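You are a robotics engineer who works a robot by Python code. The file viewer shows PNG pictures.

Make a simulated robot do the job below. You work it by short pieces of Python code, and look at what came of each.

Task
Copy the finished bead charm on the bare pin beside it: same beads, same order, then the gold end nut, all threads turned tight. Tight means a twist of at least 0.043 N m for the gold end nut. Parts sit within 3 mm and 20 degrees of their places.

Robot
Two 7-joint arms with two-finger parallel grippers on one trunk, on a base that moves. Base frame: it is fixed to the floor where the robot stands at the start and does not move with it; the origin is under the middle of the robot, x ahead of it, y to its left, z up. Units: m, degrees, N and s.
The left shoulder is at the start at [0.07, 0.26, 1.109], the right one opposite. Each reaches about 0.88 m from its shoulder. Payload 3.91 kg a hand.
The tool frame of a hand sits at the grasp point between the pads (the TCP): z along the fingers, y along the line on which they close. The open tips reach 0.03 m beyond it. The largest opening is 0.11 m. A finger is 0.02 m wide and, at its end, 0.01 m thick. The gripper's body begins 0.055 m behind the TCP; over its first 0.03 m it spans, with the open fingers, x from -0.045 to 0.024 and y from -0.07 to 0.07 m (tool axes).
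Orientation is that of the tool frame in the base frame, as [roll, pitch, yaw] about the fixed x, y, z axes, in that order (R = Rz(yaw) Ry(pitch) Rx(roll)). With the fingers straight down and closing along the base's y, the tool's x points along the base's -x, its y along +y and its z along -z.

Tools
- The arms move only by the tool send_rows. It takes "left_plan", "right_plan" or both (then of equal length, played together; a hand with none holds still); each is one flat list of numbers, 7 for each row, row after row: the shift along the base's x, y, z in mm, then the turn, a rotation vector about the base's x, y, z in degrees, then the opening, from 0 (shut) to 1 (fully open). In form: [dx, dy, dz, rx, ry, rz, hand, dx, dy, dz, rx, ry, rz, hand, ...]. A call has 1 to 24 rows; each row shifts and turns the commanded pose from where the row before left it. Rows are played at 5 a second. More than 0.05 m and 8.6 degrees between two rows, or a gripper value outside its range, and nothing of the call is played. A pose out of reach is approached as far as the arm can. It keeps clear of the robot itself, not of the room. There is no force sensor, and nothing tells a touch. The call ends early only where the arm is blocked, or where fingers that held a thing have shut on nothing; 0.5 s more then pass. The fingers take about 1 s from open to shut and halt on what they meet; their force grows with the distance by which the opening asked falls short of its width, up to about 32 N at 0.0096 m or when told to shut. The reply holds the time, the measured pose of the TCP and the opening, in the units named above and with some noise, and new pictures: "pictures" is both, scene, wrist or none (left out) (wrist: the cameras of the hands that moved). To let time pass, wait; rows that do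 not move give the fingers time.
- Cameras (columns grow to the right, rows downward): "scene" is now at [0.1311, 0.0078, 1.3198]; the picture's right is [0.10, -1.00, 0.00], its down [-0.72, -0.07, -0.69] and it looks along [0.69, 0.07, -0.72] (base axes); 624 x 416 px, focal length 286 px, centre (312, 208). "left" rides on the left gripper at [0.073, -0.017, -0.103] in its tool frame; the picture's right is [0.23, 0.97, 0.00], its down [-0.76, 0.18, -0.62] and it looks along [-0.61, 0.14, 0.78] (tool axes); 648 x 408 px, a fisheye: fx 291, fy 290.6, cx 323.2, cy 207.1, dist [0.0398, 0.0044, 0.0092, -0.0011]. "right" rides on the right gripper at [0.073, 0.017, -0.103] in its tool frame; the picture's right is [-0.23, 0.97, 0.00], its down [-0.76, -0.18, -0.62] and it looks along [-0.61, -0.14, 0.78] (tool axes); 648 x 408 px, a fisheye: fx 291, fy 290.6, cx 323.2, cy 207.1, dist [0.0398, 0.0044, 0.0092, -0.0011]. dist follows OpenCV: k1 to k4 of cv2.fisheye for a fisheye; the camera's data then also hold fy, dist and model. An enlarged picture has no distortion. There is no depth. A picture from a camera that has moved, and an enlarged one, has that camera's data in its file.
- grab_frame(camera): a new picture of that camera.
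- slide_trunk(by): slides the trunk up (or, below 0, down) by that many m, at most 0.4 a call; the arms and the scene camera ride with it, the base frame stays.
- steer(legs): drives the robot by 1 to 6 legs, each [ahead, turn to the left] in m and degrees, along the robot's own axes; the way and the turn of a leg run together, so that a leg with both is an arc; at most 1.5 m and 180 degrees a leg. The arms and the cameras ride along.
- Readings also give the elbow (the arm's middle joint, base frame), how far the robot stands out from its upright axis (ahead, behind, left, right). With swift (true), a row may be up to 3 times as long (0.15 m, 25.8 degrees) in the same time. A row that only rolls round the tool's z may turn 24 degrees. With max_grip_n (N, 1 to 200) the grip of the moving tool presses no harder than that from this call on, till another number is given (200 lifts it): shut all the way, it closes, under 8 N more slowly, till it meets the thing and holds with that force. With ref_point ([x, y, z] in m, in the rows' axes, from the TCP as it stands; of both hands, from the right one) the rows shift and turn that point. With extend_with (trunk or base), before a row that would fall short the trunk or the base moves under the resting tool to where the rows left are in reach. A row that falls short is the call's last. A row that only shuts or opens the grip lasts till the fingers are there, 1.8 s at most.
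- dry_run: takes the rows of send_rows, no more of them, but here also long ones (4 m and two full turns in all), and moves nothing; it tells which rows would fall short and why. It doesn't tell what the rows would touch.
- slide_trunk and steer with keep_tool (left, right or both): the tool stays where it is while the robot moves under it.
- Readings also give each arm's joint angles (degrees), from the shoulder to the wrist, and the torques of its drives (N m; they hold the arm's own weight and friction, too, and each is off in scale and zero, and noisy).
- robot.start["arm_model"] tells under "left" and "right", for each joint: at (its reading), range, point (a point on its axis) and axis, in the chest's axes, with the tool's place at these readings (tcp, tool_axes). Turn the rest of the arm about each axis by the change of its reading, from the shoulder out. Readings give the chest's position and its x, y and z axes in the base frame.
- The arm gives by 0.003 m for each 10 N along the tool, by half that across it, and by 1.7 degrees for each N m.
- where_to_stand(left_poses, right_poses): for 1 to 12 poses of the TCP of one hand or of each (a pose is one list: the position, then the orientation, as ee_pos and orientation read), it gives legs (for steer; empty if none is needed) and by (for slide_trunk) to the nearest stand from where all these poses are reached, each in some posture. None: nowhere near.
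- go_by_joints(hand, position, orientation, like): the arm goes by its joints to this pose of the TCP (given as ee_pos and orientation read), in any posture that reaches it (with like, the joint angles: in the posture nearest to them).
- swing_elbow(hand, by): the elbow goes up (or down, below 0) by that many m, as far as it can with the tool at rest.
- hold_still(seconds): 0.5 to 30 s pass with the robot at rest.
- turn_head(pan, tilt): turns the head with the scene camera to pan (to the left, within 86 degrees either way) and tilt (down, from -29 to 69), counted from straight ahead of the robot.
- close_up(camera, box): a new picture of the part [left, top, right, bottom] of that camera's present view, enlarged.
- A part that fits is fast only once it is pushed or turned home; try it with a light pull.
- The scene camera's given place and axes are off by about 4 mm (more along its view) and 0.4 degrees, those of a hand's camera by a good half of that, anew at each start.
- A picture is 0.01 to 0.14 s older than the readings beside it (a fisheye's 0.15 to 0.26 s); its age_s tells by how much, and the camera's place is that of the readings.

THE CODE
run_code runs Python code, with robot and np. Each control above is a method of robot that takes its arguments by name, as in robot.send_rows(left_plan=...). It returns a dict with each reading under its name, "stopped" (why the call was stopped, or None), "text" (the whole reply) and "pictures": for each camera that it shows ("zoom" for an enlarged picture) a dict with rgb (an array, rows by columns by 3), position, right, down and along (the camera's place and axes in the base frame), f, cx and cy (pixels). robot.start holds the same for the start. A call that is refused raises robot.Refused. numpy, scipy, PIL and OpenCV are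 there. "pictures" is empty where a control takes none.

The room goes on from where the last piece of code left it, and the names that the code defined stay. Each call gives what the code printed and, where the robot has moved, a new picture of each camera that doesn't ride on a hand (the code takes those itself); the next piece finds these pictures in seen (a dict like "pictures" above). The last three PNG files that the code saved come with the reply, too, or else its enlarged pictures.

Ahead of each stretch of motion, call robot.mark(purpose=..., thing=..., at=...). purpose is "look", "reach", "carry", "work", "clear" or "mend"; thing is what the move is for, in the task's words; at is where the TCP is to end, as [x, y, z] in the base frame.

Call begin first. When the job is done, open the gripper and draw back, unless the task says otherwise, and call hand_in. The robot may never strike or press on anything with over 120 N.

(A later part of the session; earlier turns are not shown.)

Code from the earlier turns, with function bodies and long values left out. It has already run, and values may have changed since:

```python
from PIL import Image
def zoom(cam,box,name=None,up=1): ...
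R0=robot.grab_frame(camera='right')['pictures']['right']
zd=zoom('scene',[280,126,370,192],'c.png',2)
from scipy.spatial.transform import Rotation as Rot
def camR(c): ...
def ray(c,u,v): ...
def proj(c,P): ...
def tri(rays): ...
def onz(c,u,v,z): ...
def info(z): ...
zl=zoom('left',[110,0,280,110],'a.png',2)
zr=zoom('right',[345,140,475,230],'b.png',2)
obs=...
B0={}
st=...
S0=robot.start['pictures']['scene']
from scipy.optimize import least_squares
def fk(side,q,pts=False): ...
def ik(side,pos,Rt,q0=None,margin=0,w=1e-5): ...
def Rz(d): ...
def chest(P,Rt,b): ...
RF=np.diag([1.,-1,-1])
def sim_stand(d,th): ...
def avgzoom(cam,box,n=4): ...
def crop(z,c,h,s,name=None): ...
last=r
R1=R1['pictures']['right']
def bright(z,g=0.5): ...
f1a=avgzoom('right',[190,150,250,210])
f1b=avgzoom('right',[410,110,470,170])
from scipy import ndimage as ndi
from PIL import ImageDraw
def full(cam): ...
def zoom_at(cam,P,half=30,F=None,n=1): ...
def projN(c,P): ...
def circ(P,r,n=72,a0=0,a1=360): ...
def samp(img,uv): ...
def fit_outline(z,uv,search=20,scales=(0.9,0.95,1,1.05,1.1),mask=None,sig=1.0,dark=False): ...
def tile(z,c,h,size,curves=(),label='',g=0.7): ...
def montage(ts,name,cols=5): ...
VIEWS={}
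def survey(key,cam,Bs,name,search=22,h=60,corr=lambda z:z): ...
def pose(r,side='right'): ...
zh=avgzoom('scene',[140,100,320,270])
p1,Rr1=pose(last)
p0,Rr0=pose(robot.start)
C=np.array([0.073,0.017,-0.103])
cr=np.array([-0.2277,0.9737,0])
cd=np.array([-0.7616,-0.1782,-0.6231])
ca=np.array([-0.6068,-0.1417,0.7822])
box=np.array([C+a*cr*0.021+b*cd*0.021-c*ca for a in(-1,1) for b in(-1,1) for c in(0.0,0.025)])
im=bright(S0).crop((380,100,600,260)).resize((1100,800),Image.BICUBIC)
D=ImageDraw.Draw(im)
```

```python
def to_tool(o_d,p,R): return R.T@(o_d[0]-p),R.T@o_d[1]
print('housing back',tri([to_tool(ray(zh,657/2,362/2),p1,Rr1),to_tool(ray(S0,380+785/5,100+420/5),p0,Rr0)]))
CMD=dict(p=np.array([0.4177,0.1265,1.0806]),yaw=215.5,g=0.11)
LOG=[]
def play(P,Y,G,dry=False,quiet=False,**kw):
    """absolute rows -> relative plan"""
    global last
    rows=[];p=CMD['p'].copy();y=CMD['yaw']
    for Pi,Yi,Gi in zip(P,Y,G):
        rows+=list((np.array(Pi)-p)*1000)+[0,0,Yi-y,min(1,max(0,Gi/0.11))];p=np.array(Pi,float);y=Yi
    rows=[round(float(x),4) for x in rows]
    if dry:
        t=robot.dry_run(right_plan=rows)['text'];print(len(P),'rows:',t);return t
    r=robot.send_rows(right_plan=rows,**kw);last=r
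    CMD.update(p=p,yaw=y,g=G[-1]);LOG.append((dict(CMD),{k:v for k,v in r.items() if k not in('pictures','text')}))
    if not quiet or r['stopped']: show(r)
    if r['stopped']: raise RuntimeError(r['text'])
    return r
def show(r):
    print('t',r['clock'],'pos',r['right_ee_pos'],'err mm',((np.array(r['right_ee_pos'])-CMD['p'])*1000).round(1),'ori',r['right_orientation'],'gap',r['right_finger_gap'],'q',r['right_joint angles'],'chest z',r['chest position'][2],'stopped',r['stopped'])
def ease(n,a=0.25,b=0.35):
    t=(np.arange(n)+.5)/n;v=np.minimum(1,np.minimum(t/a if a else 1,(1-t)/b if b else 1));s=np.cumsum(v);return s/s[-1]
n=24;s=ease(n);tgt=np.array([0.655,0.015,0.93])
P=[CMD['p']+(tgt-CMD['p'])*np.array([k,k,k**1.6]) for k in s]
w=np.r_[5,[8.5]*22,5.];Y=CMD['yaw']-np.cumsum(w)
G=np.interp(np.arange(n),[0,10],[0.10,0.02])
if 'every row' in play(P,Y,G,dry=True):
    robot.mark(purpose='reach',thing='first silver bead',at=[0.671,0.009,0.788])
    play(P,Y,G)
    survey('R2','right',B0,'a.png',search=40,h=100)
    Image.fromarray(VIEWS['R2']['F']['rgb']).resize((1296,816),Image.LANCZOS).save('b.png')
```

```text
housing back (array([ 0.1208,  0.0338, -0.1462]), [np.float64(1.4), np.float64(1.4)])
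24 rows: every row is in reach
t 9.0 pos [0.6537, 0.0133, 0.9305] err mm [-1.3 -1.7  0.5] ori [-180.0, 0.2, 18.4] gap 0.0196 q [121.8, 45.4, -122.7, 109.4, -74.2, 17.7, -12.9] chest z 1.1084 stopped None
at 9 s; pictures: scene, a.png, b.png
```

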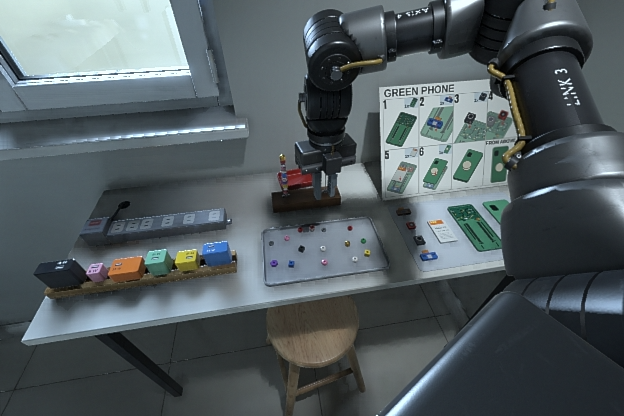

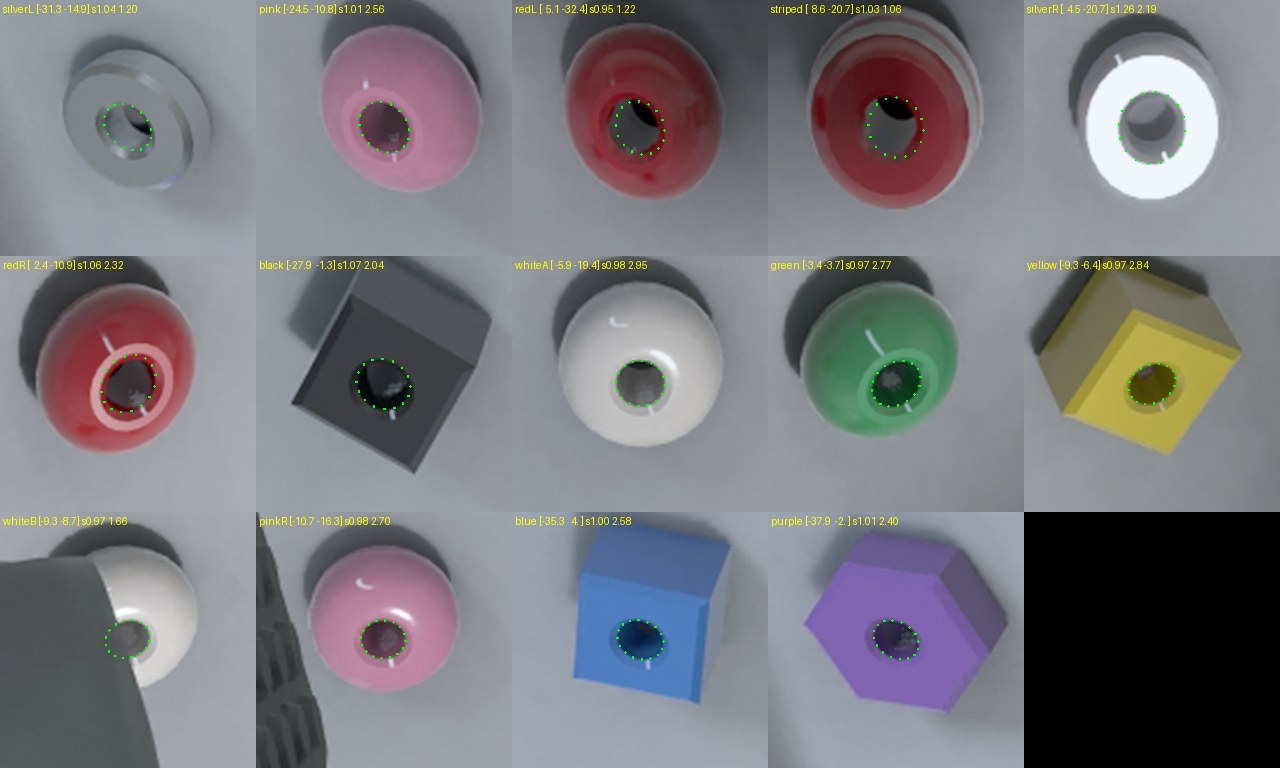

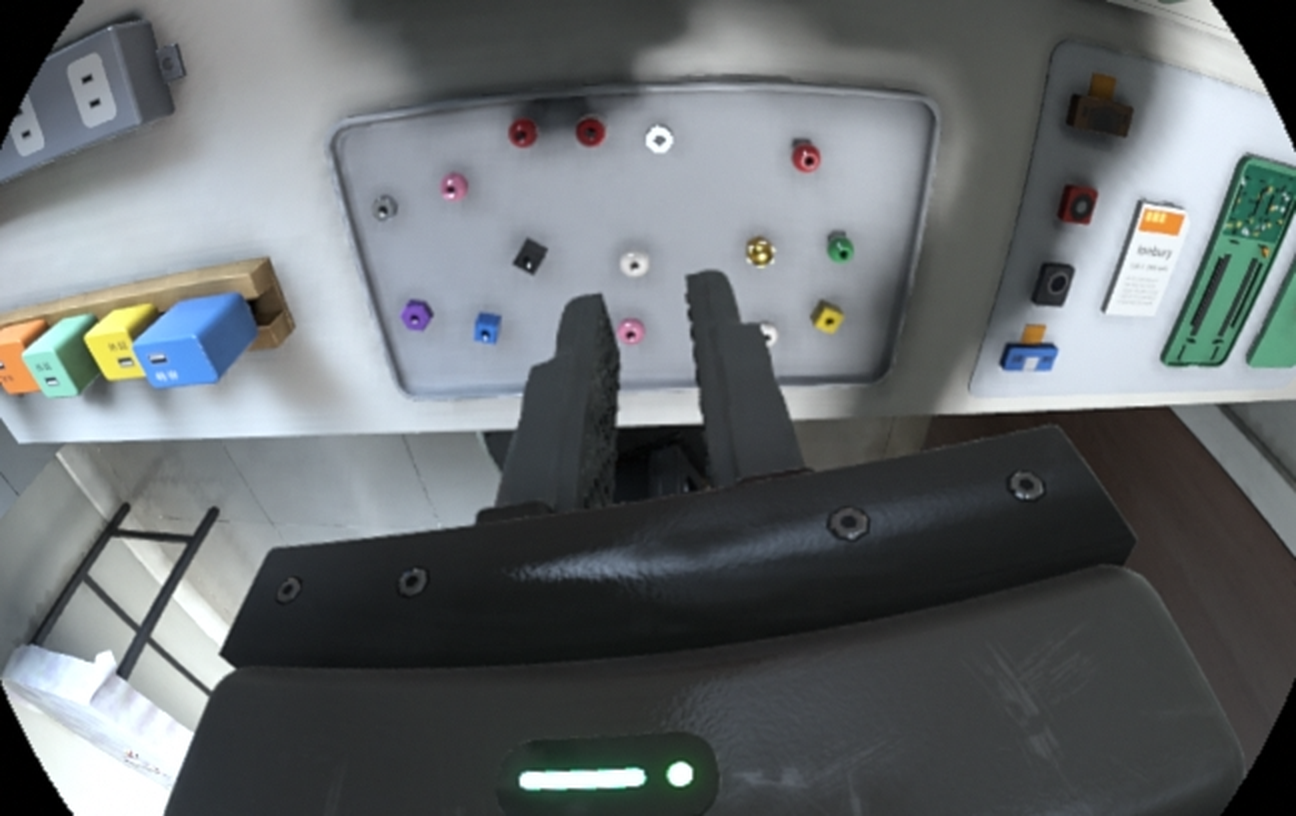

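```python
f2a=avgzoom('right',[270,130,330,190]);f2b=avgzoom('right',[325,115,385,175])
im=Image.new('RGB',(1296,648));im.paste(bright(f2a),(0,0));im.paste(bright(f2b),(648,0));im.save('a.png')
rd2=last
ts=[tile(f1a,(343,202),25,400,g=.6),tile(f1a,(473,453),25,400,g=.6),tile(f1b,(225,184),25,400,g=.6),tile(f1b,(217,487),25,400,g=.6)]
montage(ts,'b.png',4)
zs2=zoom_at('scene',[0.654,0.013,0.91],26,n=2);bright(zs2,.7).resize((1248,832),Image.BICUBIC).save('c.png')
for nm,c,rd in (('R0',R0,robot.start),('R2',VIEWS['R2']['F'],rd2)):
    p,R=pose(rd);print(nm,R.T@(c['position']-p),(R.T@camR(c)).T)
print(Rr1.T@(R1['position']-p1))
```

```text
R0 [ 0.0726  0.0176 -0.1034] [[-0.2278  0.9737  0.0013]
 [-0.761  -0.1772 -0.6241]
 [-0.6074 -0.1431  0.7814]]
R2 [ 0.073   0.0185 -0.1023] [[-0.2284  0.9736  0.0034]
 [-0.7614 -0.1764 -0.6238]
 [-0.6067 -0.1451  0.7816]]
[ 0.0739  0.0154 -0.1022]
at 9 s; pictures: a.png, b.png, c.png
```

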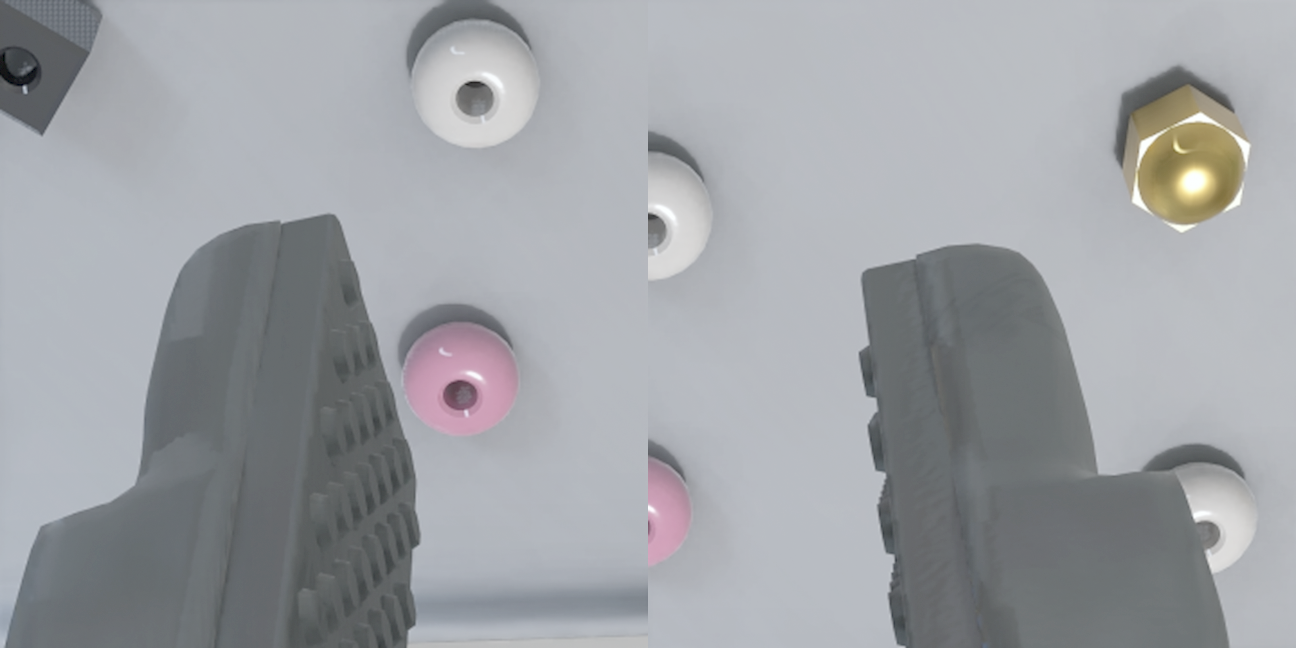

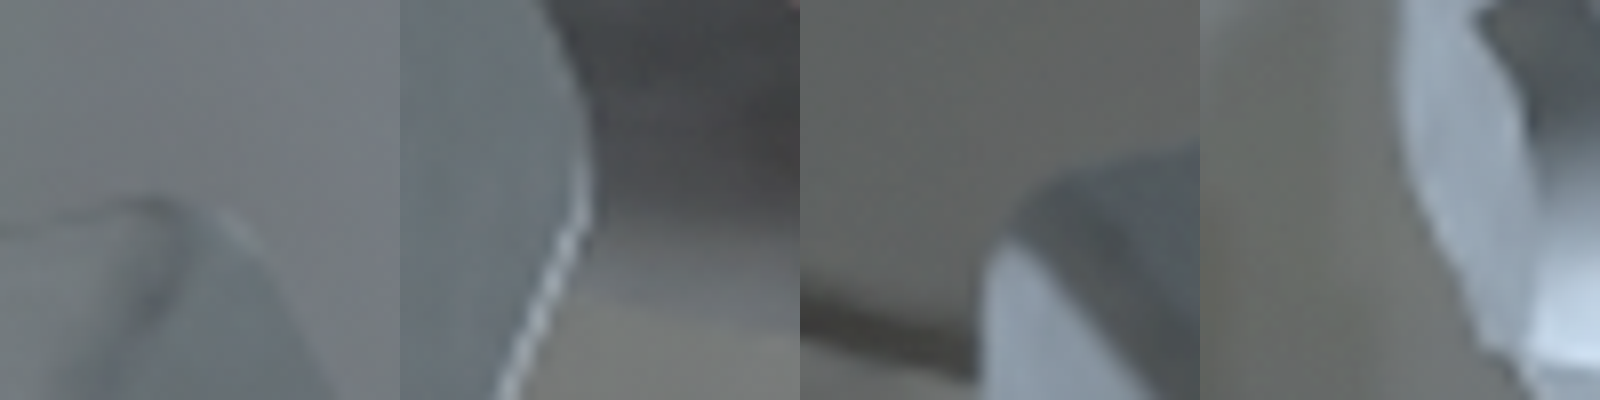

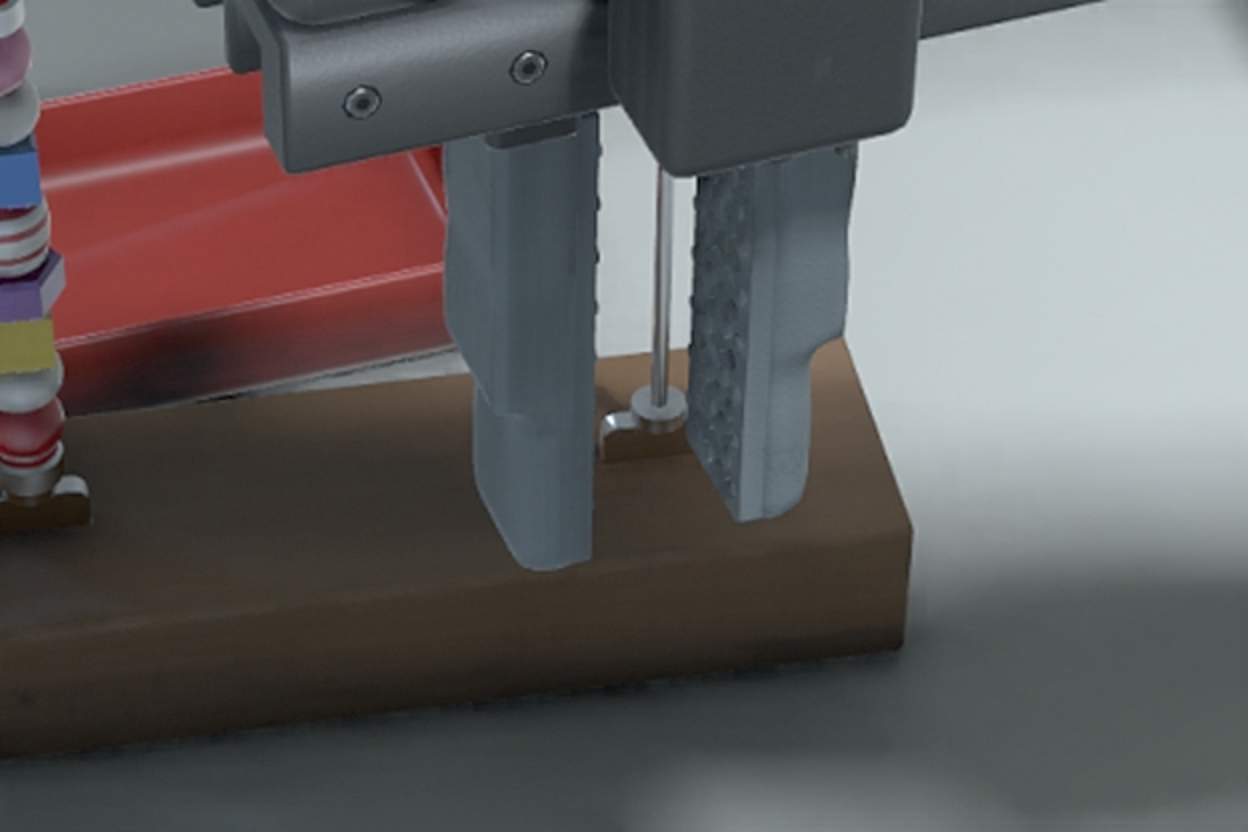

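```python
RC=camR(dict(right=cr,down=cd,along=ca))
def intool(z,Cp=None,Rc=None):
    Cp=C if Cp is None else Cp;Rc=RC if Rc is None else Rc
    q=dict(z);q.update(position=np.array(Cp),right=Rc[:,0],down=Rc[:,1],along=Rc[:,2]);return q
def sh(od,d): return od[0]+np.array(d),od[1]
dg=(0.110-0.0196)/2
print('finger -y corner (closed pos)',tri([sh(ray(intool(f1a),344,201.5),[0,dg,0]),ray(intool(f2a),335,213)]))
print('finger +y corner',tri([sh(ray(intool(f1b),223.3,183.3),[0,-dg,0]),ray(intool(f2b),213,270)]))
for z,u,v,y in ((f1a,344,201.5,-.0555),(f1a,473.5,451,-.0555),(f1b,223.3,183.3,.0555),(f1b,216.5,482,.0555)):
    o,d=ray(intool(z),u,v);print(o+d*(0.03-o[2])/d[2])
HT=dict(silverL=6,silverR=6,pink=12.2,redL=12.2,redR=12.2,green=12.2,striped=14,black=12.2,yellow=12.2,blue=12.2,whiteA=9,whiteB=9,pinkR=9,purple=8)
TYPE=dict(silverL=0,silverR=0,pink=1,redL=1,redR=1,green=1,striped=2,black=3,yellow=3,blue=3,whiteA=4,whiteB=4,pinkR=4,purple=5)
OBS=[]
for k,o in obs.items():
    for c,u,v in o:
        view,cam=('L0','left') if c is zl else ('R0','right') if c is zr else ('S0','scene')
        OBS.append((view,cam,k,c,u/2,v/2))
bad={('R1','striped'),('R1','silverR'),('R2','whiteB'),('R2','striped'),('R2','redL')}
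for view,V in VIEWS.items():
    for k,(z,f) in V['obs'].items():
        if (view,k) not in bad: OBS.append((view,V['cam'],k,z,*f['c']))
for k,du in (('striped',-3),('redL',-3)):
    z,f=VIEWS['R2']['obs'][k];OBS.append(('R2','right',k,z,f['c'][0]+du,f['c'][1]-1))
def bundle():
    names=list(B0);views=sorted({o[0] for o in OBS});cams=['scene','left','right']
    def un(x):
        m=x[:18].reshape(3,6);v=x[18:18+6*len(views)].reshape(-1,6);i=18+6*len(views)
        zt=x[i:i+6];xy=x[i+6:].reshape(-1,2)
        return m,v,{k:np.r_[xy[j],zt[TYPE[k]]] for j,k in enumerate(names)}
    pre=[(views.index(v),cams.index(cam),k,camR(c),np.array(c['position']),np.array([(u-c['cx'])/c['f'],(w-c['cy'])/c['f'],1])) for v,cam,k,c,u,w in OBS]
    def f(x):
        m,v,B=un(x);res=[]
        for vi,ci,k,R,p,d in pre:
            e=m[ci]+v[vi];q=R.T@(B[k]-p)-e[:3];q=q-np.cross(e[3:],q)
            res+=list(np.cross(q,d/np.linalg.norm(d))/0.00015)
        res+=list((m/np.array([[.0025,.0025,.004,.0045,.0045,.0045]]+[[.0014,.0014,.002,.0025,.0025,.0025]]*2)).ravel())
        res+=list((v/np.array([.0007]*3+[.0007]*3)).ravel());return np.array(res)
    x0=np.r_[np.zeros(18+6*len(views)),[.766]*6,np.array([B0[k][:2] for k in names]).ravel()]
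    s=least_squares(f,x0,x_scale=1e-3);m,v,B=un(s.x)
    sd=np.sqrt(np.diag(np.linalg.inv(s.jac.T@s.jac)))
    print('rms',np.sqrt(np.mean(s.fun[:3*len(OBS)]**2)*1.5)*.15,'mm; sd z',sd[18+6*len(views)]*1000)
    for c,e in zip(cams,m): print(c,(e[:3]*1000).round(1),np.degrees(e[3:]).round(2))
    for c,e in zip(views,v): print(c,(e[:3]*1000).round(1),np.degrees(e[3:]).round(2))
    return dict(zip(cams,m)),dict(zip(views,v)),B
MNT,VE,B=bundle()
for k in B: print(k,B[k])
```

```text
finger -y corner (closed pos) (array([ 0.0114, -0.009 ,  0.0291]), [np.float64(0.11), np.float64(0.11)])
finger +y corner (array([0.0106, 0.0124, 0.03  ]), [np.float64(0.17), np.float64(0.17)])
[ 0.0111 -0.0546  0.03  ]
[-0.0087 -0.0548  0.03  ]
[0.0104 0.0577 0.03  ]
[-0.0088  0.0575  0.03  ]
rms 0.1123061353662012 mm; sd z 1.4865254341254859
scene [-0.7 -4.7 13.4] [-0.04 -0.13  0.59]
left [-0.6  1.3  1.6] [-0.08 -0.22  0.12]
right [-2.6  0.4  1. ] [-0.08  0.44 -0.18]
L0 [0.1 0.  0.3] [-0.   -0.01  0.02]
L1 [-0.3  0.3 -0.1] [-0.   -0.01 -0.01]
R0 [-0.9 -0.7  0.4] [ 0.01 -0.06  0.09]
R1 [ 0.5  0.5 -0.5] [-0.03 -0.04  0.13]
R2 [-0.2  0.3  0.2] [ 0.01  0.13 -0.23]
S0 [-0.1 -0.1  0.1] [ 0. -0.  0.]
S1 [ 0.1 -0.3  0.3] [-0.   -0.    0.01]
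silverL [0.6309 0.1411 0.7683]
pink [0.6436 0.1034 0.7743]
redL [0.6705 0.0706 0.7743]
striped [0.6739 0.0401 0.7761]
silverR [0.6721 0.0099 0.7683]
redR [ 0.6733 -0.0572  0.7743]
black [0.6094 0.0663 0.7744]
whiteA [0.6098 0.0148 0.7714]
green [ 0.6308 -0.0853  0.7743]
yellow [ 0.5925 -0.0886  0.7744]
whiteB [ 0.5767 -0.058   0.7714]
pinkR [0.5704 0.013  0.7714]
blue [0.5664 0.0894 0.7744]
purple [0.5706 0.1296 0.7703]
at 9 s; pictures: none, as the robot has not moved
```

```python
def fix(z,cam,view=None):
    e=MNT[cam]+(VE[view] if view else 0);R=camR(z);q=dict(z);R2=R@Rot.from_rotvec(e[3:]).as_matrix()
    q.update(position=z['position']+R@e[:3],right=R2[:,0],down=R2[:,1],along=R2[:,2]);return q
zt2=avgzoom('right',[240,10,370,110]);bright(zt2,.7).resize((1296,1296),Image.BICUBIC).crop((0,200,1296,1000)).save('a.png')
zt3=avgzoom('right',[155,50,275,200]);bright(zt3,.7).resize((1296,1296),Image.BICUBIC).save('b.png')
zt4=avgzoom('right',[355,100,445,185]);bright(zt4,.7).resize((1296,1296),Image.BICUBIC).save('c.png')
for k,o in st.items():
    print(k,*tri([ray(fix(c,'scene' if c is zd else 'left'),u/2,v/2) for c,u,v in o]))
zdf=fix(zd,'scene')
print('collar',tri([ray(zdf,777/2,549/2),ray(fix(zs2,'scene'),658/2,404/2)]))
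```

```text
topFL [0.7426 0.1447 0.7893] [np.float64(0.46), np.float64(0.46)]
topFR [ 0.7709 -0.0419  0.7884] [np.float64(0.09), np.float64(0.09)]
topBL [0.797  0.1526 0.7869] [np.float64(0.2), np.float64(0.2)]
botFL [0.7431 0.1449 0.7588] [np.float64(0.25), np.float64(0.25)]
nut [0.7758 0.1095 0.9218] [np.float64(0.31), np.float64(0.31)]
collar (array([0.7881, 0.0012, 0.8022]), [np.float64(0.35), np.float64(0.35)])
at 9 s; pictures: a.png, b.png, c.png
```

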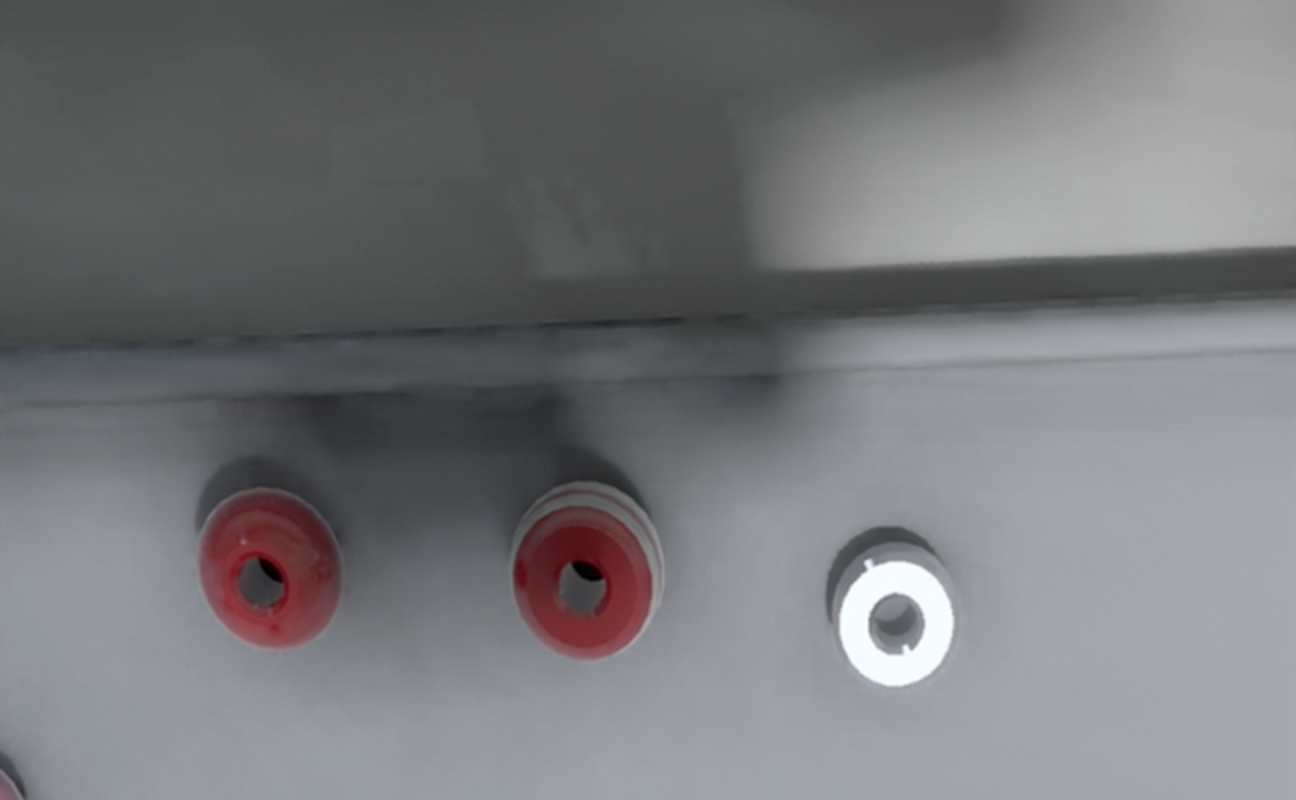

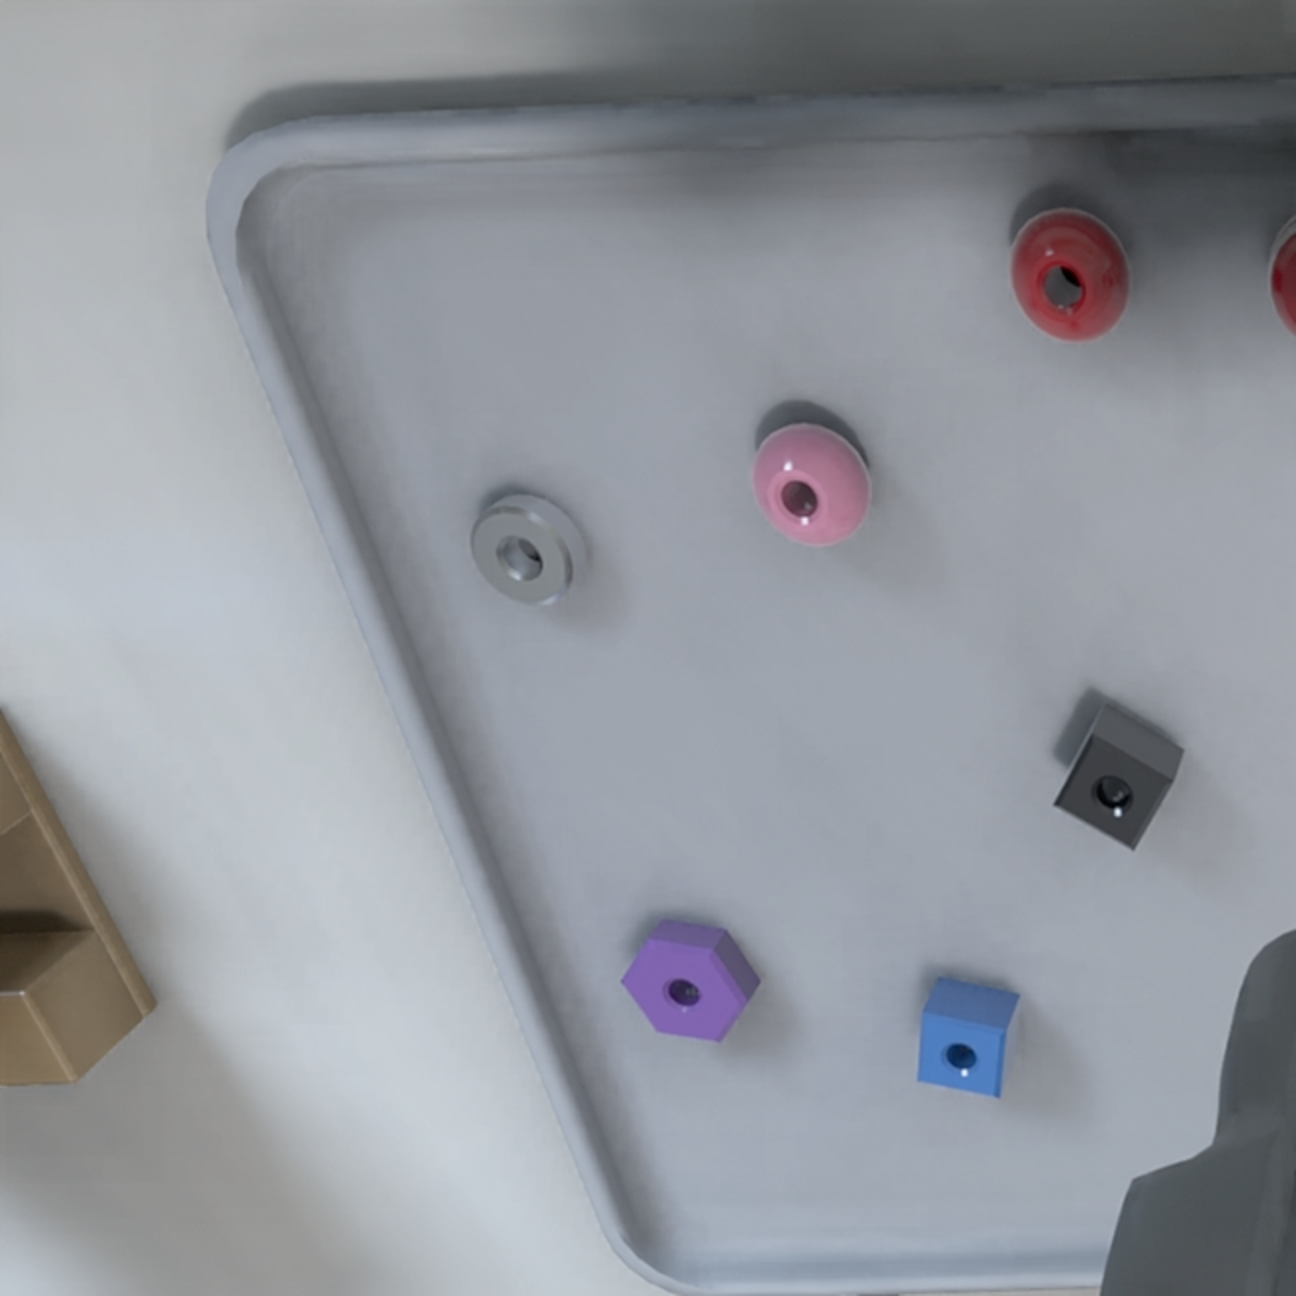

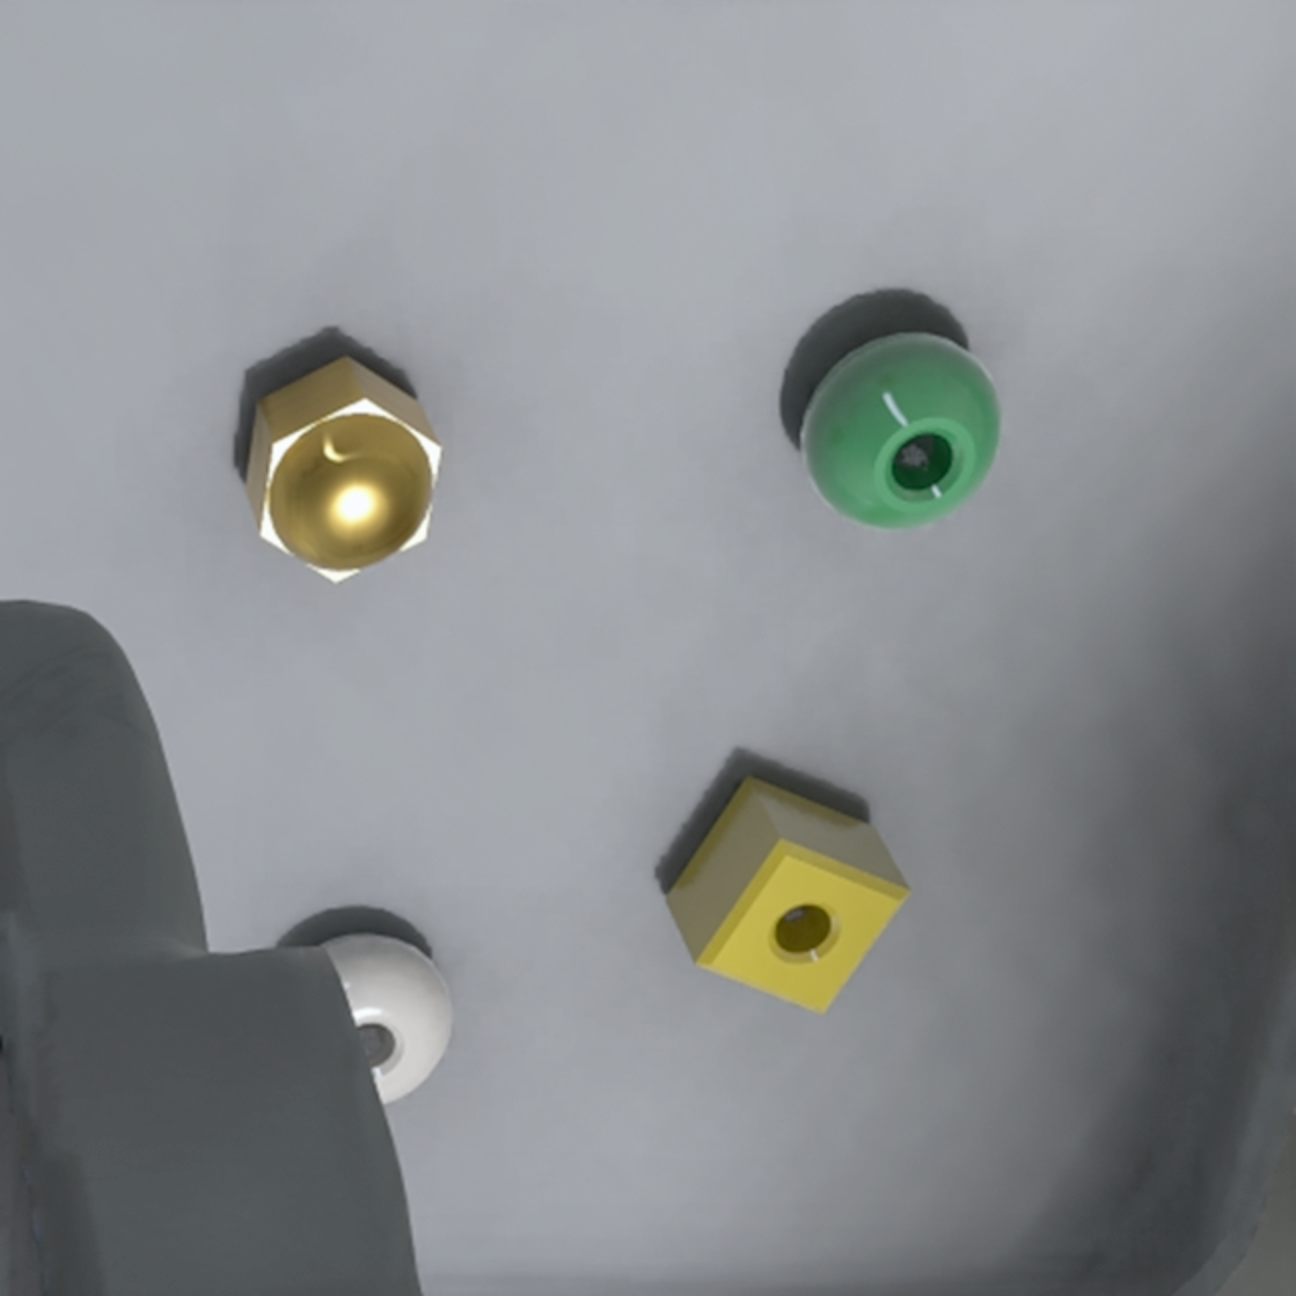

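```python
a2,a3,a4=[fix(z,'right','R2') for z in (zt2,zt3,zt4)]
def poly(z,pts,h,nm):
    P=np.array([onz(z,u/2,v/2,h) for u,v in pts]);c=P.mean(0);n=len(pts);d=P-c
    a=np.degrees(np.angle(np.mean(np.exp(1j*n*np.arctan2(d[:,1],d[:,0]))))/n)
    print(nm,c,'corner r',np.linalg.norm(d,axis=1).mean().round(5),'flats',(2*np.linalg.norm(d,axis=1).mean()*np.cos(np.pi/n)).round(5),'corner dir',a.round(1));return c,a
NUT,_=poly(a4,[(365,398),(442,447),(426,539),(337,582),(260,536),(274,443)],0.7708,'nut')
poly(a4,[(781,838),(911,891),(822,1013),(696,963)],0.7742,'yellow')
poly(a3,[(925,1016),(1005,1033),(1000,1098),(917,1081)],0.7742,'blue')
poly(a3,[(652,940),(716,949),(749,1000),(719,1042),(657,1033),(620,982)],0.7701,'purple')
rimB=[onz(a2,u/2,(v+200)/2,0.767) for u,v in((20,406),(1280,353))];rimL=[onz(a3,u/2,v/2,0.765) for u,v in((270,300),(610,1170))]
print(rimB,rimL)
def dline(P,l): d=(l[1]-l[0])[:2];d/=np.linalg.norm(d);e=(np.atleast_2d(P)[:,:2]-l[0][:2]);return d[0]*e[:,1]-d[1]*e[:,0]
PIN=np.array([0.7935,0.0,0.917]);MODEL=np.array([0.7758,0.1095,0.926])
RAD={k:[.0062,.007,.0076,.0087,.0077,.0093][TYPE[k]] for k in B};B['nut']=NUT;RAD['nut']=.0072
ONTRAY=set(B)
g3=np.linspace(-1,1,5)
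HOUS=np.array([np.array([0.115,0.032,-0.138])+.012*(a*cr+b*cd+c*ca) for a in g3 for b in g3 for c in g3]+[C+.012*(a*cr+b*cd)-c*ca for a in g3 for b in g3 for c in (0,.015,.03)])
def clear(k,yaw,gap,off=(0,0)):
    p=np.r_[B[k][:2]+off,0.7935];R=Rz(yaw)@RF
    Fg=np.array([[x,s*(gap/2+y),0.03] for x in np.linspace(-.01,.01,11) for y in (0,.005,.0108) for s in(-1,1)])@R.T+p
    nb=min((np.linalg.norm(Fg[:,:2]-B[j][:2],axis=1).min()-RAD[j],j) for j in ONTRAY if j!=k)
    H=HOUS@R.T+p
    pd=[np.linalg.norm(np.c_[H[:,:2]-T[:2],np.maximum(0,H[:,2]-T[2])],axis=1).min()-r for T,r in((PIN,.002),(MODEL,.008))]
    print(k,'yaw',yaw,'neighbour',round(nb[0]*1000,1),nb[1],'rims',round((-dline(Fg,rimB)).min()*1000,1),round(dline(Fg,rimL).min()*1000,1),'pins',np.round(np.array(pd)*1000))
for y in (-15,-8,0,9,35): clear('silverR',y,0.0196)
for y in (-4,5,9): clear('redL',y,0.021)
for y in (-8,0,9,20,25): clear('striped',y,0.023)
for y in (-10,-4): clear('pink',y,0.022)
for y in (-80,-40,-20,10,20): clear('silverL',y,0.0196)
```

```text
nut [ 0.6226 -0.0456  0.7708] corner r 0.00714 flats 0.01236 corner dir 4.7
yellow [ 0.5923 -0.0885  0.7742] corner r 0.00848 flats 0.01199 corner dir 28.2
blue [0.5661 0.0895 0.7742] corner r 0.00817 flats 0.01156 corner dir 36.4
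purple [0.5706 0.1297 0.7701] corner r 0.00901 flats 0.01561 corner dir 24.8
[array([0.6818, 0.0936, 0.767 ]), array([ 0.6981, -0.023 ,  0.767 ])] [array([0.6574, 0.1663, 0.765 ]), array([0.5339, 0.1487, 0.765 ])]
silverR yaw -15 neighbour 1.4 striped rims 3.9 134.0 pins [ 35. 118.]
silverR yaw -8 neighbour 2.0 striped rims 5.9 134.3 pins [ 24. 110.]
silverR yaw 0 neighbour 2.0 striped rims 8.4 135.1 pins [  9. 101.]
silverR yaw 9 neighbour 1.4 striped rims 10.8 136.1 pins [ 0. 87.]
silverR yaw 35 neighbour 1.7 striped rims 2.9 134.0 pins [36. 39.]
redL yaw -4 neighbour 1.3 striped rims 0.2 73.7 pins [17. 48.]
redL yaw 5 neighbour 1.8 striped rims 3.3 74.8 pins [34. 33.]
redL yaw 9 neighbour 1.7 striped rims 4.0 75.1 pins [43. 26.]
striped yaw -8 neighbour 0.4 redL rims -0.5 103.0 pins [ 1. 81.]
striped yaw 0 neighbour 1.2 redL rims 2.2 103.7 pins [ 1. 71.]
striped yaw 9 neighbour 1.1 silverR rims 4.8 104.8 pins [12. 57.]
striped yaw 20 neighbour -0.4 silverR rims 0.8 103.4 pins [35. 37.]
striped yaw 25 neighbour -0.2 redL rims -0.9 103.0 pins [45. 29.]
pink yaw -10 neighbour 9.8 silverL rims 20.3 36.5 pins [47. 40.]
pink yaw -4 neighbour 9.7 silverL rims 22.2 36.9 pins [54. 30.]
silverL yaw -80 neighbour 22.6 pink rims 22.9 10.5 pins [159. 133.]
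silverL yaw -40 neighbour 17.0 pink rims 21.9 -0.0 pins [83. 77.]
silverL yaw -20 neighbour 11.2 pink rims 25.4 -1.7 pins [78. 38.]
silverL yaw 10 neighbour 11.8 pink rims 33.1 0.2 pins [119.   6.]
silverL yaw 20 neighbour 12.2 pink rims 29.8 -1.1 pins [142.  25.]
at 9 s; pictures: none, as the robot has not moved
```

```python
def line(tgt,yaw=None,gap=None,step=0.03,nmin=2,**kw):
    tgt=np.array(tgt,float);yaw=CMD['yaw'] if yaw is None else yaw;gap=CMD['g'] if gap is None else gap
    n=max(nmin,int(np.ceil(1.45*max(np.linalg.norm(tgt-CMD['p'])/step,abs(yaw-CMD['yaw'])/8.3))));s=ease(n)
    return play([CMD['p']+(tgt-CMD['p'])*k for k in s],CMD['yaw']+(yaw-CMD['yaw'])*s,[gap]*n,**kw)
n=7;s=ease(n);tgt=np.array([0.6728,0.0108,0.8125])
robot.mark(purpose='reach',thing='first silver bead',at=[0.672,0.010,0.794])
play([CMD['p']+(tgt-CMD['p'])*k for k in s],np.interp(np.arange(n),[-1,3],[CMD['yaw'],-7]),[0.02]*n)
survey('R3','right',{k:B[k] for k in B0},'a.png',search=30,h=150,corr=lambda z:fix(z,'right'))
F=VIEWS['R3']['F'];Image.fromarray(F['rgb']).resize((1296,816),Image.LANCZOS).save('b.png')
p,R=pose(last);print(R.T@(F['position']-p))
```

```text
t 10.8 pos [0.672, 0.0103, 0.813] err mm [-0.8 -0.5  0.5] ori [179.9, -0.3, -6.7] gap 0.0196 q [106.4, 45.5, -124.5, 103.6, -65.6, 5.7, 8.2] chest z 1.1094 stopped None
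[ 0.0748  0.017  -0.1018]
at 11 s; pictures: scene, a.png, b.png
```

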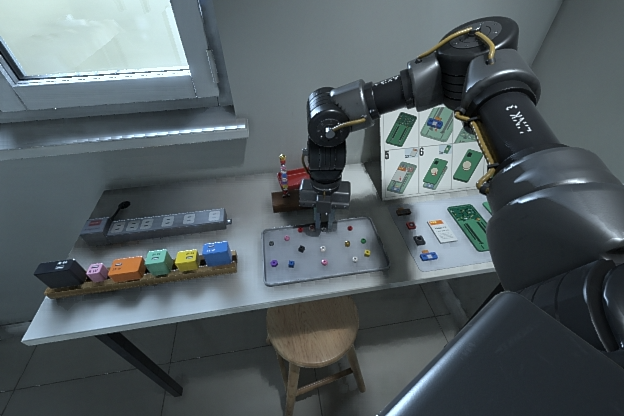

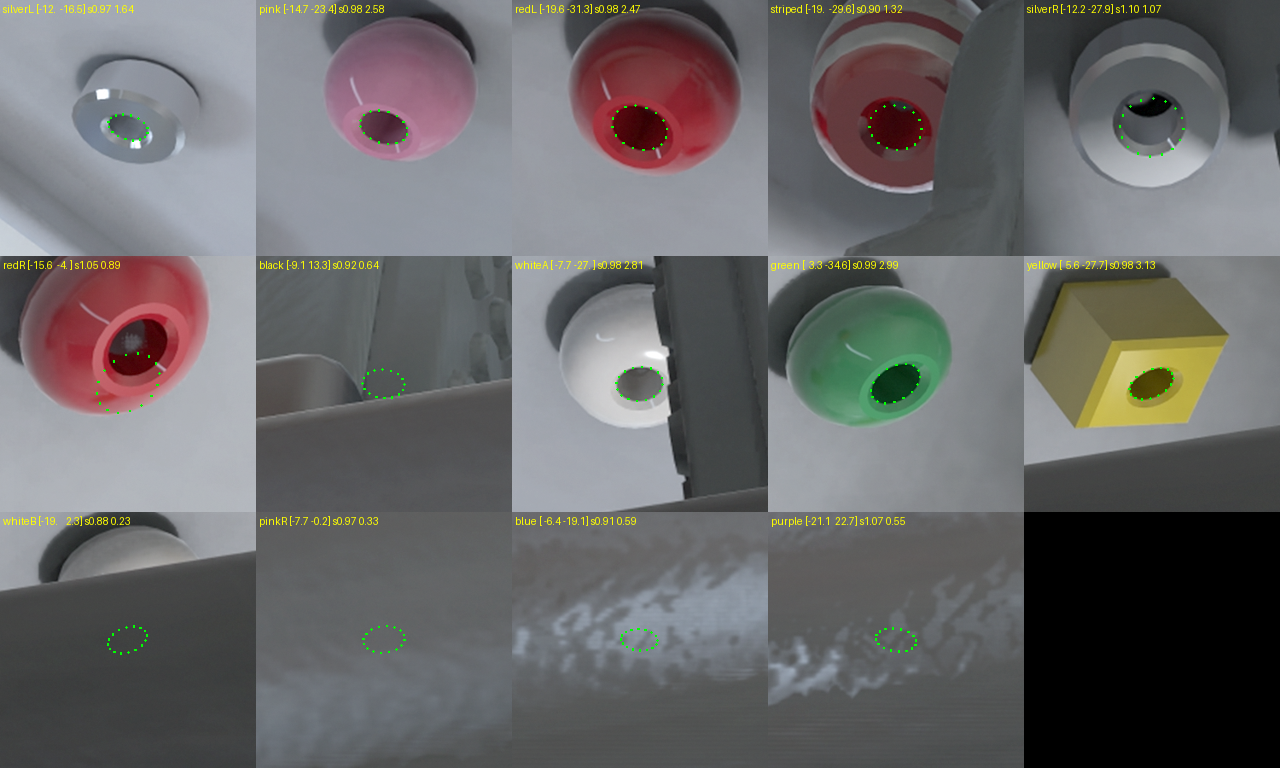

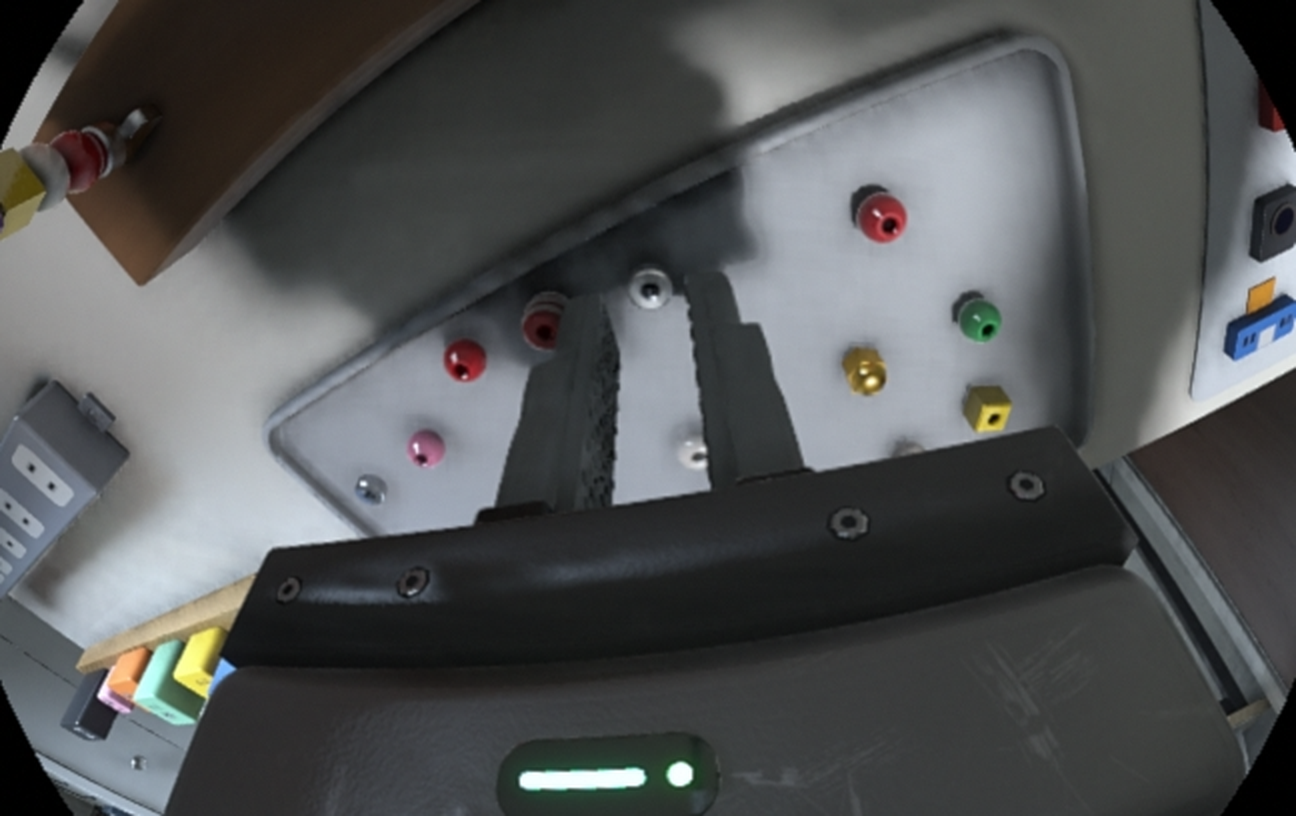

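```python
rd3=last
z,f=VIEWS['R3']['obs']['redR'];f2=fit_outline(z,projN(fix(z,'right'),circ(B['redR'],0.0022,48))+[-3,-40],15,dark=True);VIEWS['R3']['obs']['redR']=(z,f2);print(f2['off'],f2['score'])
for k in ('silverL','pink','redL','redR','whiteA','green','yellow'):
    z,f=VIEWS['R3']['obs'][k];OBS.append(('R3','right',k,z,*f['c']))
POSE={'R0':pose(robot.start),'R1':(np.array([0.4177,0.12645,1.0808]),Rot.from_euler('xyz',[179.95,0,-144.5],degrees=True).as_matrix()),'R2':pose(rd2),'R3':pose(rd3),
      'L0':pose(robot.start,'left'),'L1':(np.array([0.3858,0.5497,1.12345]),Rot.from_euler('xyz',[179.9,0,-144.4],degrees=True).as_matrix())}
NOM={'right':(C,RC),'left':(C*[1,-1,1],camR(dict(right=cr*[-1,1,1],down=cd*[1,-1,1],along=ca*[1,-1,1])))}
FOBS=[(f1a,344,201.5,1,-1,.110),(f1a,473.5,451,-1,-1,.110),(f1b,223.3,183.3,1,1,.110),(f1b,216.5,482,-1,1,.110),(f2a,335,213,1,-1,.0196),(f2b,213,270,1,1,.0196)]
def bundle2(sp=.0004,sr=.001):
    names=list(B0);views=sorted({o[0] for o in OBS});cams=['scene','left','right'];nv=6*len(views)
    def un(x):
        m=x[:18].reshape(3,6);v=x[18:18+nv].reshape(-1,6);i=18+nv
        zt=x[i:i+6];fg=x[i+6:i+9];xy=x[i+9:].reshape(-1,2)
        return m,v,fg,{k:np.r_[xy[j],zt[TYPE[k]]] for j,k in enumerate(names)}
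    pre=[]
    for v,cam,k,c,u,w in OBS:
        if cam=='scene': R,p=camR(c),np.array(c['position'])
        else: pt,Rt=POSE[v];R,p=Rt@NOM[cam][1],pt+Rt@NOM[cam][0]
        d=np.array([(u-c['cx'])/c['f'],(w-c['cy'])/c['f'],1]);pre.append((views.index(v),cams.index(cam),k,R,p,d/np.linalg.norm(d)))
    def f(x):
        m,v,fg,B=un(x);res=[]
        for vi,ci,k,R,p,d in pre:
            e=m[ci]+v[vi];q=R.T@(B[k]-p)-e[:3];q=q-np.cross(e[3:],q);res+=list(np.cross(q,d)/0.00015)
        for c,u,w,sx,sy,g in FOBS:
            d=np.array([(u-c['cx'])/c['f'],(w-c['cy'])/c['f'],1]);e=m[2]
            q=RC.T@(np.array([sx*fg[0],sy*(g/2+fg[1]),fg[2]])-C)-e[:3];q=q-np.cross(e[3:],q);res+=list(np.cross(q,d/np.linalg.norm(d))/0.0002)
        res+=list((fg-[.01,.0005,.03])/[.0005,.0005,.0005])
        res+=list((m/np.array([[.0025,.0025,.008,.0045,.0045,.0045]]+[[.0014,.0014,.003,.0025,.0025,.0025]]*2)).ravel())
        res+=list((v/np.array([sp]*3+[sr]*3)).ravel());return np.array(res)
    x0=np.r_[np.zeros(18+nv),[.77]*6,.01,.0005,.03,np.array([B0[k][:2] for k in names]).ravel()]
    s=least_squares(f,x0,x_scale=1e-3);m,v,fg,Bn=un(s.x)
    sd=np.sqrt(np.diag(np.linalg.inv(s.jac.T@s.jac)))
    print('rms',np.sqrt(np.mean(s.fun[:3*len(OBS)]**2)*1.5)*.15,'mm; sd z',sd[18+nv]*1000,'finger',fg,(s.fun[3*len(OBS):3*len(OBS)+18]*.2).round(2))
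    for c,e in zip(cams,m): print(c,(e[:3]*1000).round(1),np.degrees(e[3:]).round(2))
    for c,e in zip(views,v): print(c,(e[:3]*1000).round(1),np.degrees(e[3:]).round(2))
    return dict(zip(cams,m)),dict(zip(views,v)),Bn
MNT2,VE2,B2=bundle2()
for k in B2: print(k,B2[k],((B2[k]-B[k])*1000).round(1))
```

```text
[-1.5185 -6.3293] 2.684281327165182
rms 0.09340846569109161 mm; sd z 0.6941263670646609 finger [0.0097 0.0008 0.0302] [ 0.06 -0.04  0.02 -0.1   0.01 -0.03 -0.14 -0.05  0.04  0.12 -0.11 -0.07
  0.   -0.06 -0.01  0.06  0.11  0.02]
scene [-1.4 -4.8 13.8] [-0.04 -0.1   0.57]
left [-0.8  1.9  1.7] [-0.08 -0.32  0.05]
right [-2.1  0.7  1.8] [-0.02  0.33 -0.14]
L0 [0.2 0.1 0.3] [-0.03  0.02  0.04]
L1 [-0.2  0.1 -0.2] [ 0.02 -0.07 -0.03]
R0 [-0.3 -0.  -0.2] [-0.04 -0.04  0.07]
R1 [-0.2  0.1 -0.1] [-0.02 -0.07  0.1 ]
R2 [-0.2 -0.2 -0.1] [ 0.04  0.17 -0.37]
R3 [-0.   0.2  0.6] [ 0.01 -0.04  0.17]
S0 [-0.1 -0.  -0. ] [-0.   -0.01  0.01]
S1 [ 0.  -0.1  0.1] [-0.    0.    0.02]
silverL [0.631  0.1414 0.7681] [ 0.1  0.3 -0.1]
pink [0.6438 0.1037 0.7741] [ 0.2  0.3 -0.2]
redL [0.6707 0.0709 0.7741] [ 0.2  0.3 -0.2]
striped [0.6741 0.0404 0.776 ] [ 0.2  0.3 -0.2]
silverR [0.6723 0.0102 0.7681] [ 0.2  0.3 -0.1]
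redR [ 0.6736 -0.057   0.7741] [ 0.3  0.3 -0.2]
black [0.6097 0.0666 0.7741] [ 0.2  0.3 -0.3]
whiteA [0.61   0.0152 0.7711] [ 0.3  0.3 -0.2]
green [ 0.6311 -0.0851  0.7741] [ 0.3  0.3 -0.2]
yellow [ 0.5928 -0.0884  0.7741] [ 0.3  0.3 -0.3]
whiteB [ 0.5769 -0.0576  0.7711] [ 0.2  0.3 -0.2]
pinkR [0.5707 0.0134 0.7711] [ 0.3  0.3 -0.2]
blue [0.5667 0.0897 0.7741] [ 0.2  0.3 -0.3]
purple [0.5708 0.13   0.77  ] [ 0.2  0.3 -0.2]
at 11 s; pictures: none, as the robot has not moved
```

```python
MNT,VE=MNT2,VE2;NUT=NUT+[.0003,.0003,-.0002];B=dict(B2,nut=NUT)
CT=C+RC@MNT['right'][:3];RT=RC@Rot.from_rotvec(MNT['right'][3:]).as_matrix()
def tz(z): return intool(z,CT,RT)
def wz(z,pR): p,R=pR;return intool(z,p+R@CT,R@RT)
def pnp(ob,pR,sp=.0007,sr=(.002,.002,.006)):
    p0,R0_=pR
    def un(x): return p0+x[:3],Rot.from_rotvec(x[3:]).as_matrix()@R0_
    def f(x):
        res=[]
        for P,z,uv in ob:
            o,d=ray(wz(z,un(x)),*uv);res+=list(np.cross(P-o,d)/.00012)
        return np.r_[res,x[:3]/sp,x[3:]/np.array(sr)]
    s=least_squares(f,np.zeros(6),x_scale=1e-3,loss='soft_l1',f_scale=2)
    print(' pnp dp',(s.x[:3]*1000).round(2),'dr',np.degrees(s.x[3:]).round(2),'res',(np.linalg.norm(s.fun[:-6].reshape(-1,3),axis=1)*.12).round(2))
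    return un(s.x)
V=VIEWS['R3']['obs']
H=pnp([(B[k],V[k][0],V[k][1]['c']) for k in ('silverL','pink','redL','redR','whiteA','green','yellow')],pose(last))
print(H[0],Rot.from_matrix(H[1]).as_euler('xyz',degrees=True),'true-cmd',(H[0]-CMD['p'])*1000)
FLOOR=0.7626
z=wz(V['yellow'][0],H);zz=wz(V['silverR'][0],H);zn=wz(zoom_at('right',NUT,34),H)
def prism(c,r,n,a,zs): return [np.array([[c[0]+r*np.cos(t),c[1]+r*np.sin(t),h] for t in np.radians(a+np.arange(n)*360/n)]) for h in zs]
montage([tile(z,proj(z,B['yellow']),150,450,[projN(z,P) for P in prism(B['yellow'],.00849,4,28.2,[FLOOR+.0005,FLOOR+.0115])]),
 tile(zz,proj(zz,B['silverR']),150,450,[projN(zz,circ(np.r_[B['silverR'][:2],FLOOR+h],r,36)) for h,r in((.0005,.006),(.0055,.006),(.006,.0027))]),
 tile(zn,proj(zn,NUT),150,450,[projN(zn,P) for P in prism(NUT,.00714,6,4.7,[FLOOR,FLOOR+.008])])],'a.png')
```

```text
pnp dp [-0.5   0.11 -0.44] dr [-0.04  0.03 -0.26] res [0.02 0.02 0.05 0.04 0.04 0.02 0.01]
[0.6715 0.0104 0.8126] [179.8546  -0.2714  -6.9603] true-cmd [-1.2969 -0.3884  0.0628]
at 11 s; pictures: a.png
```

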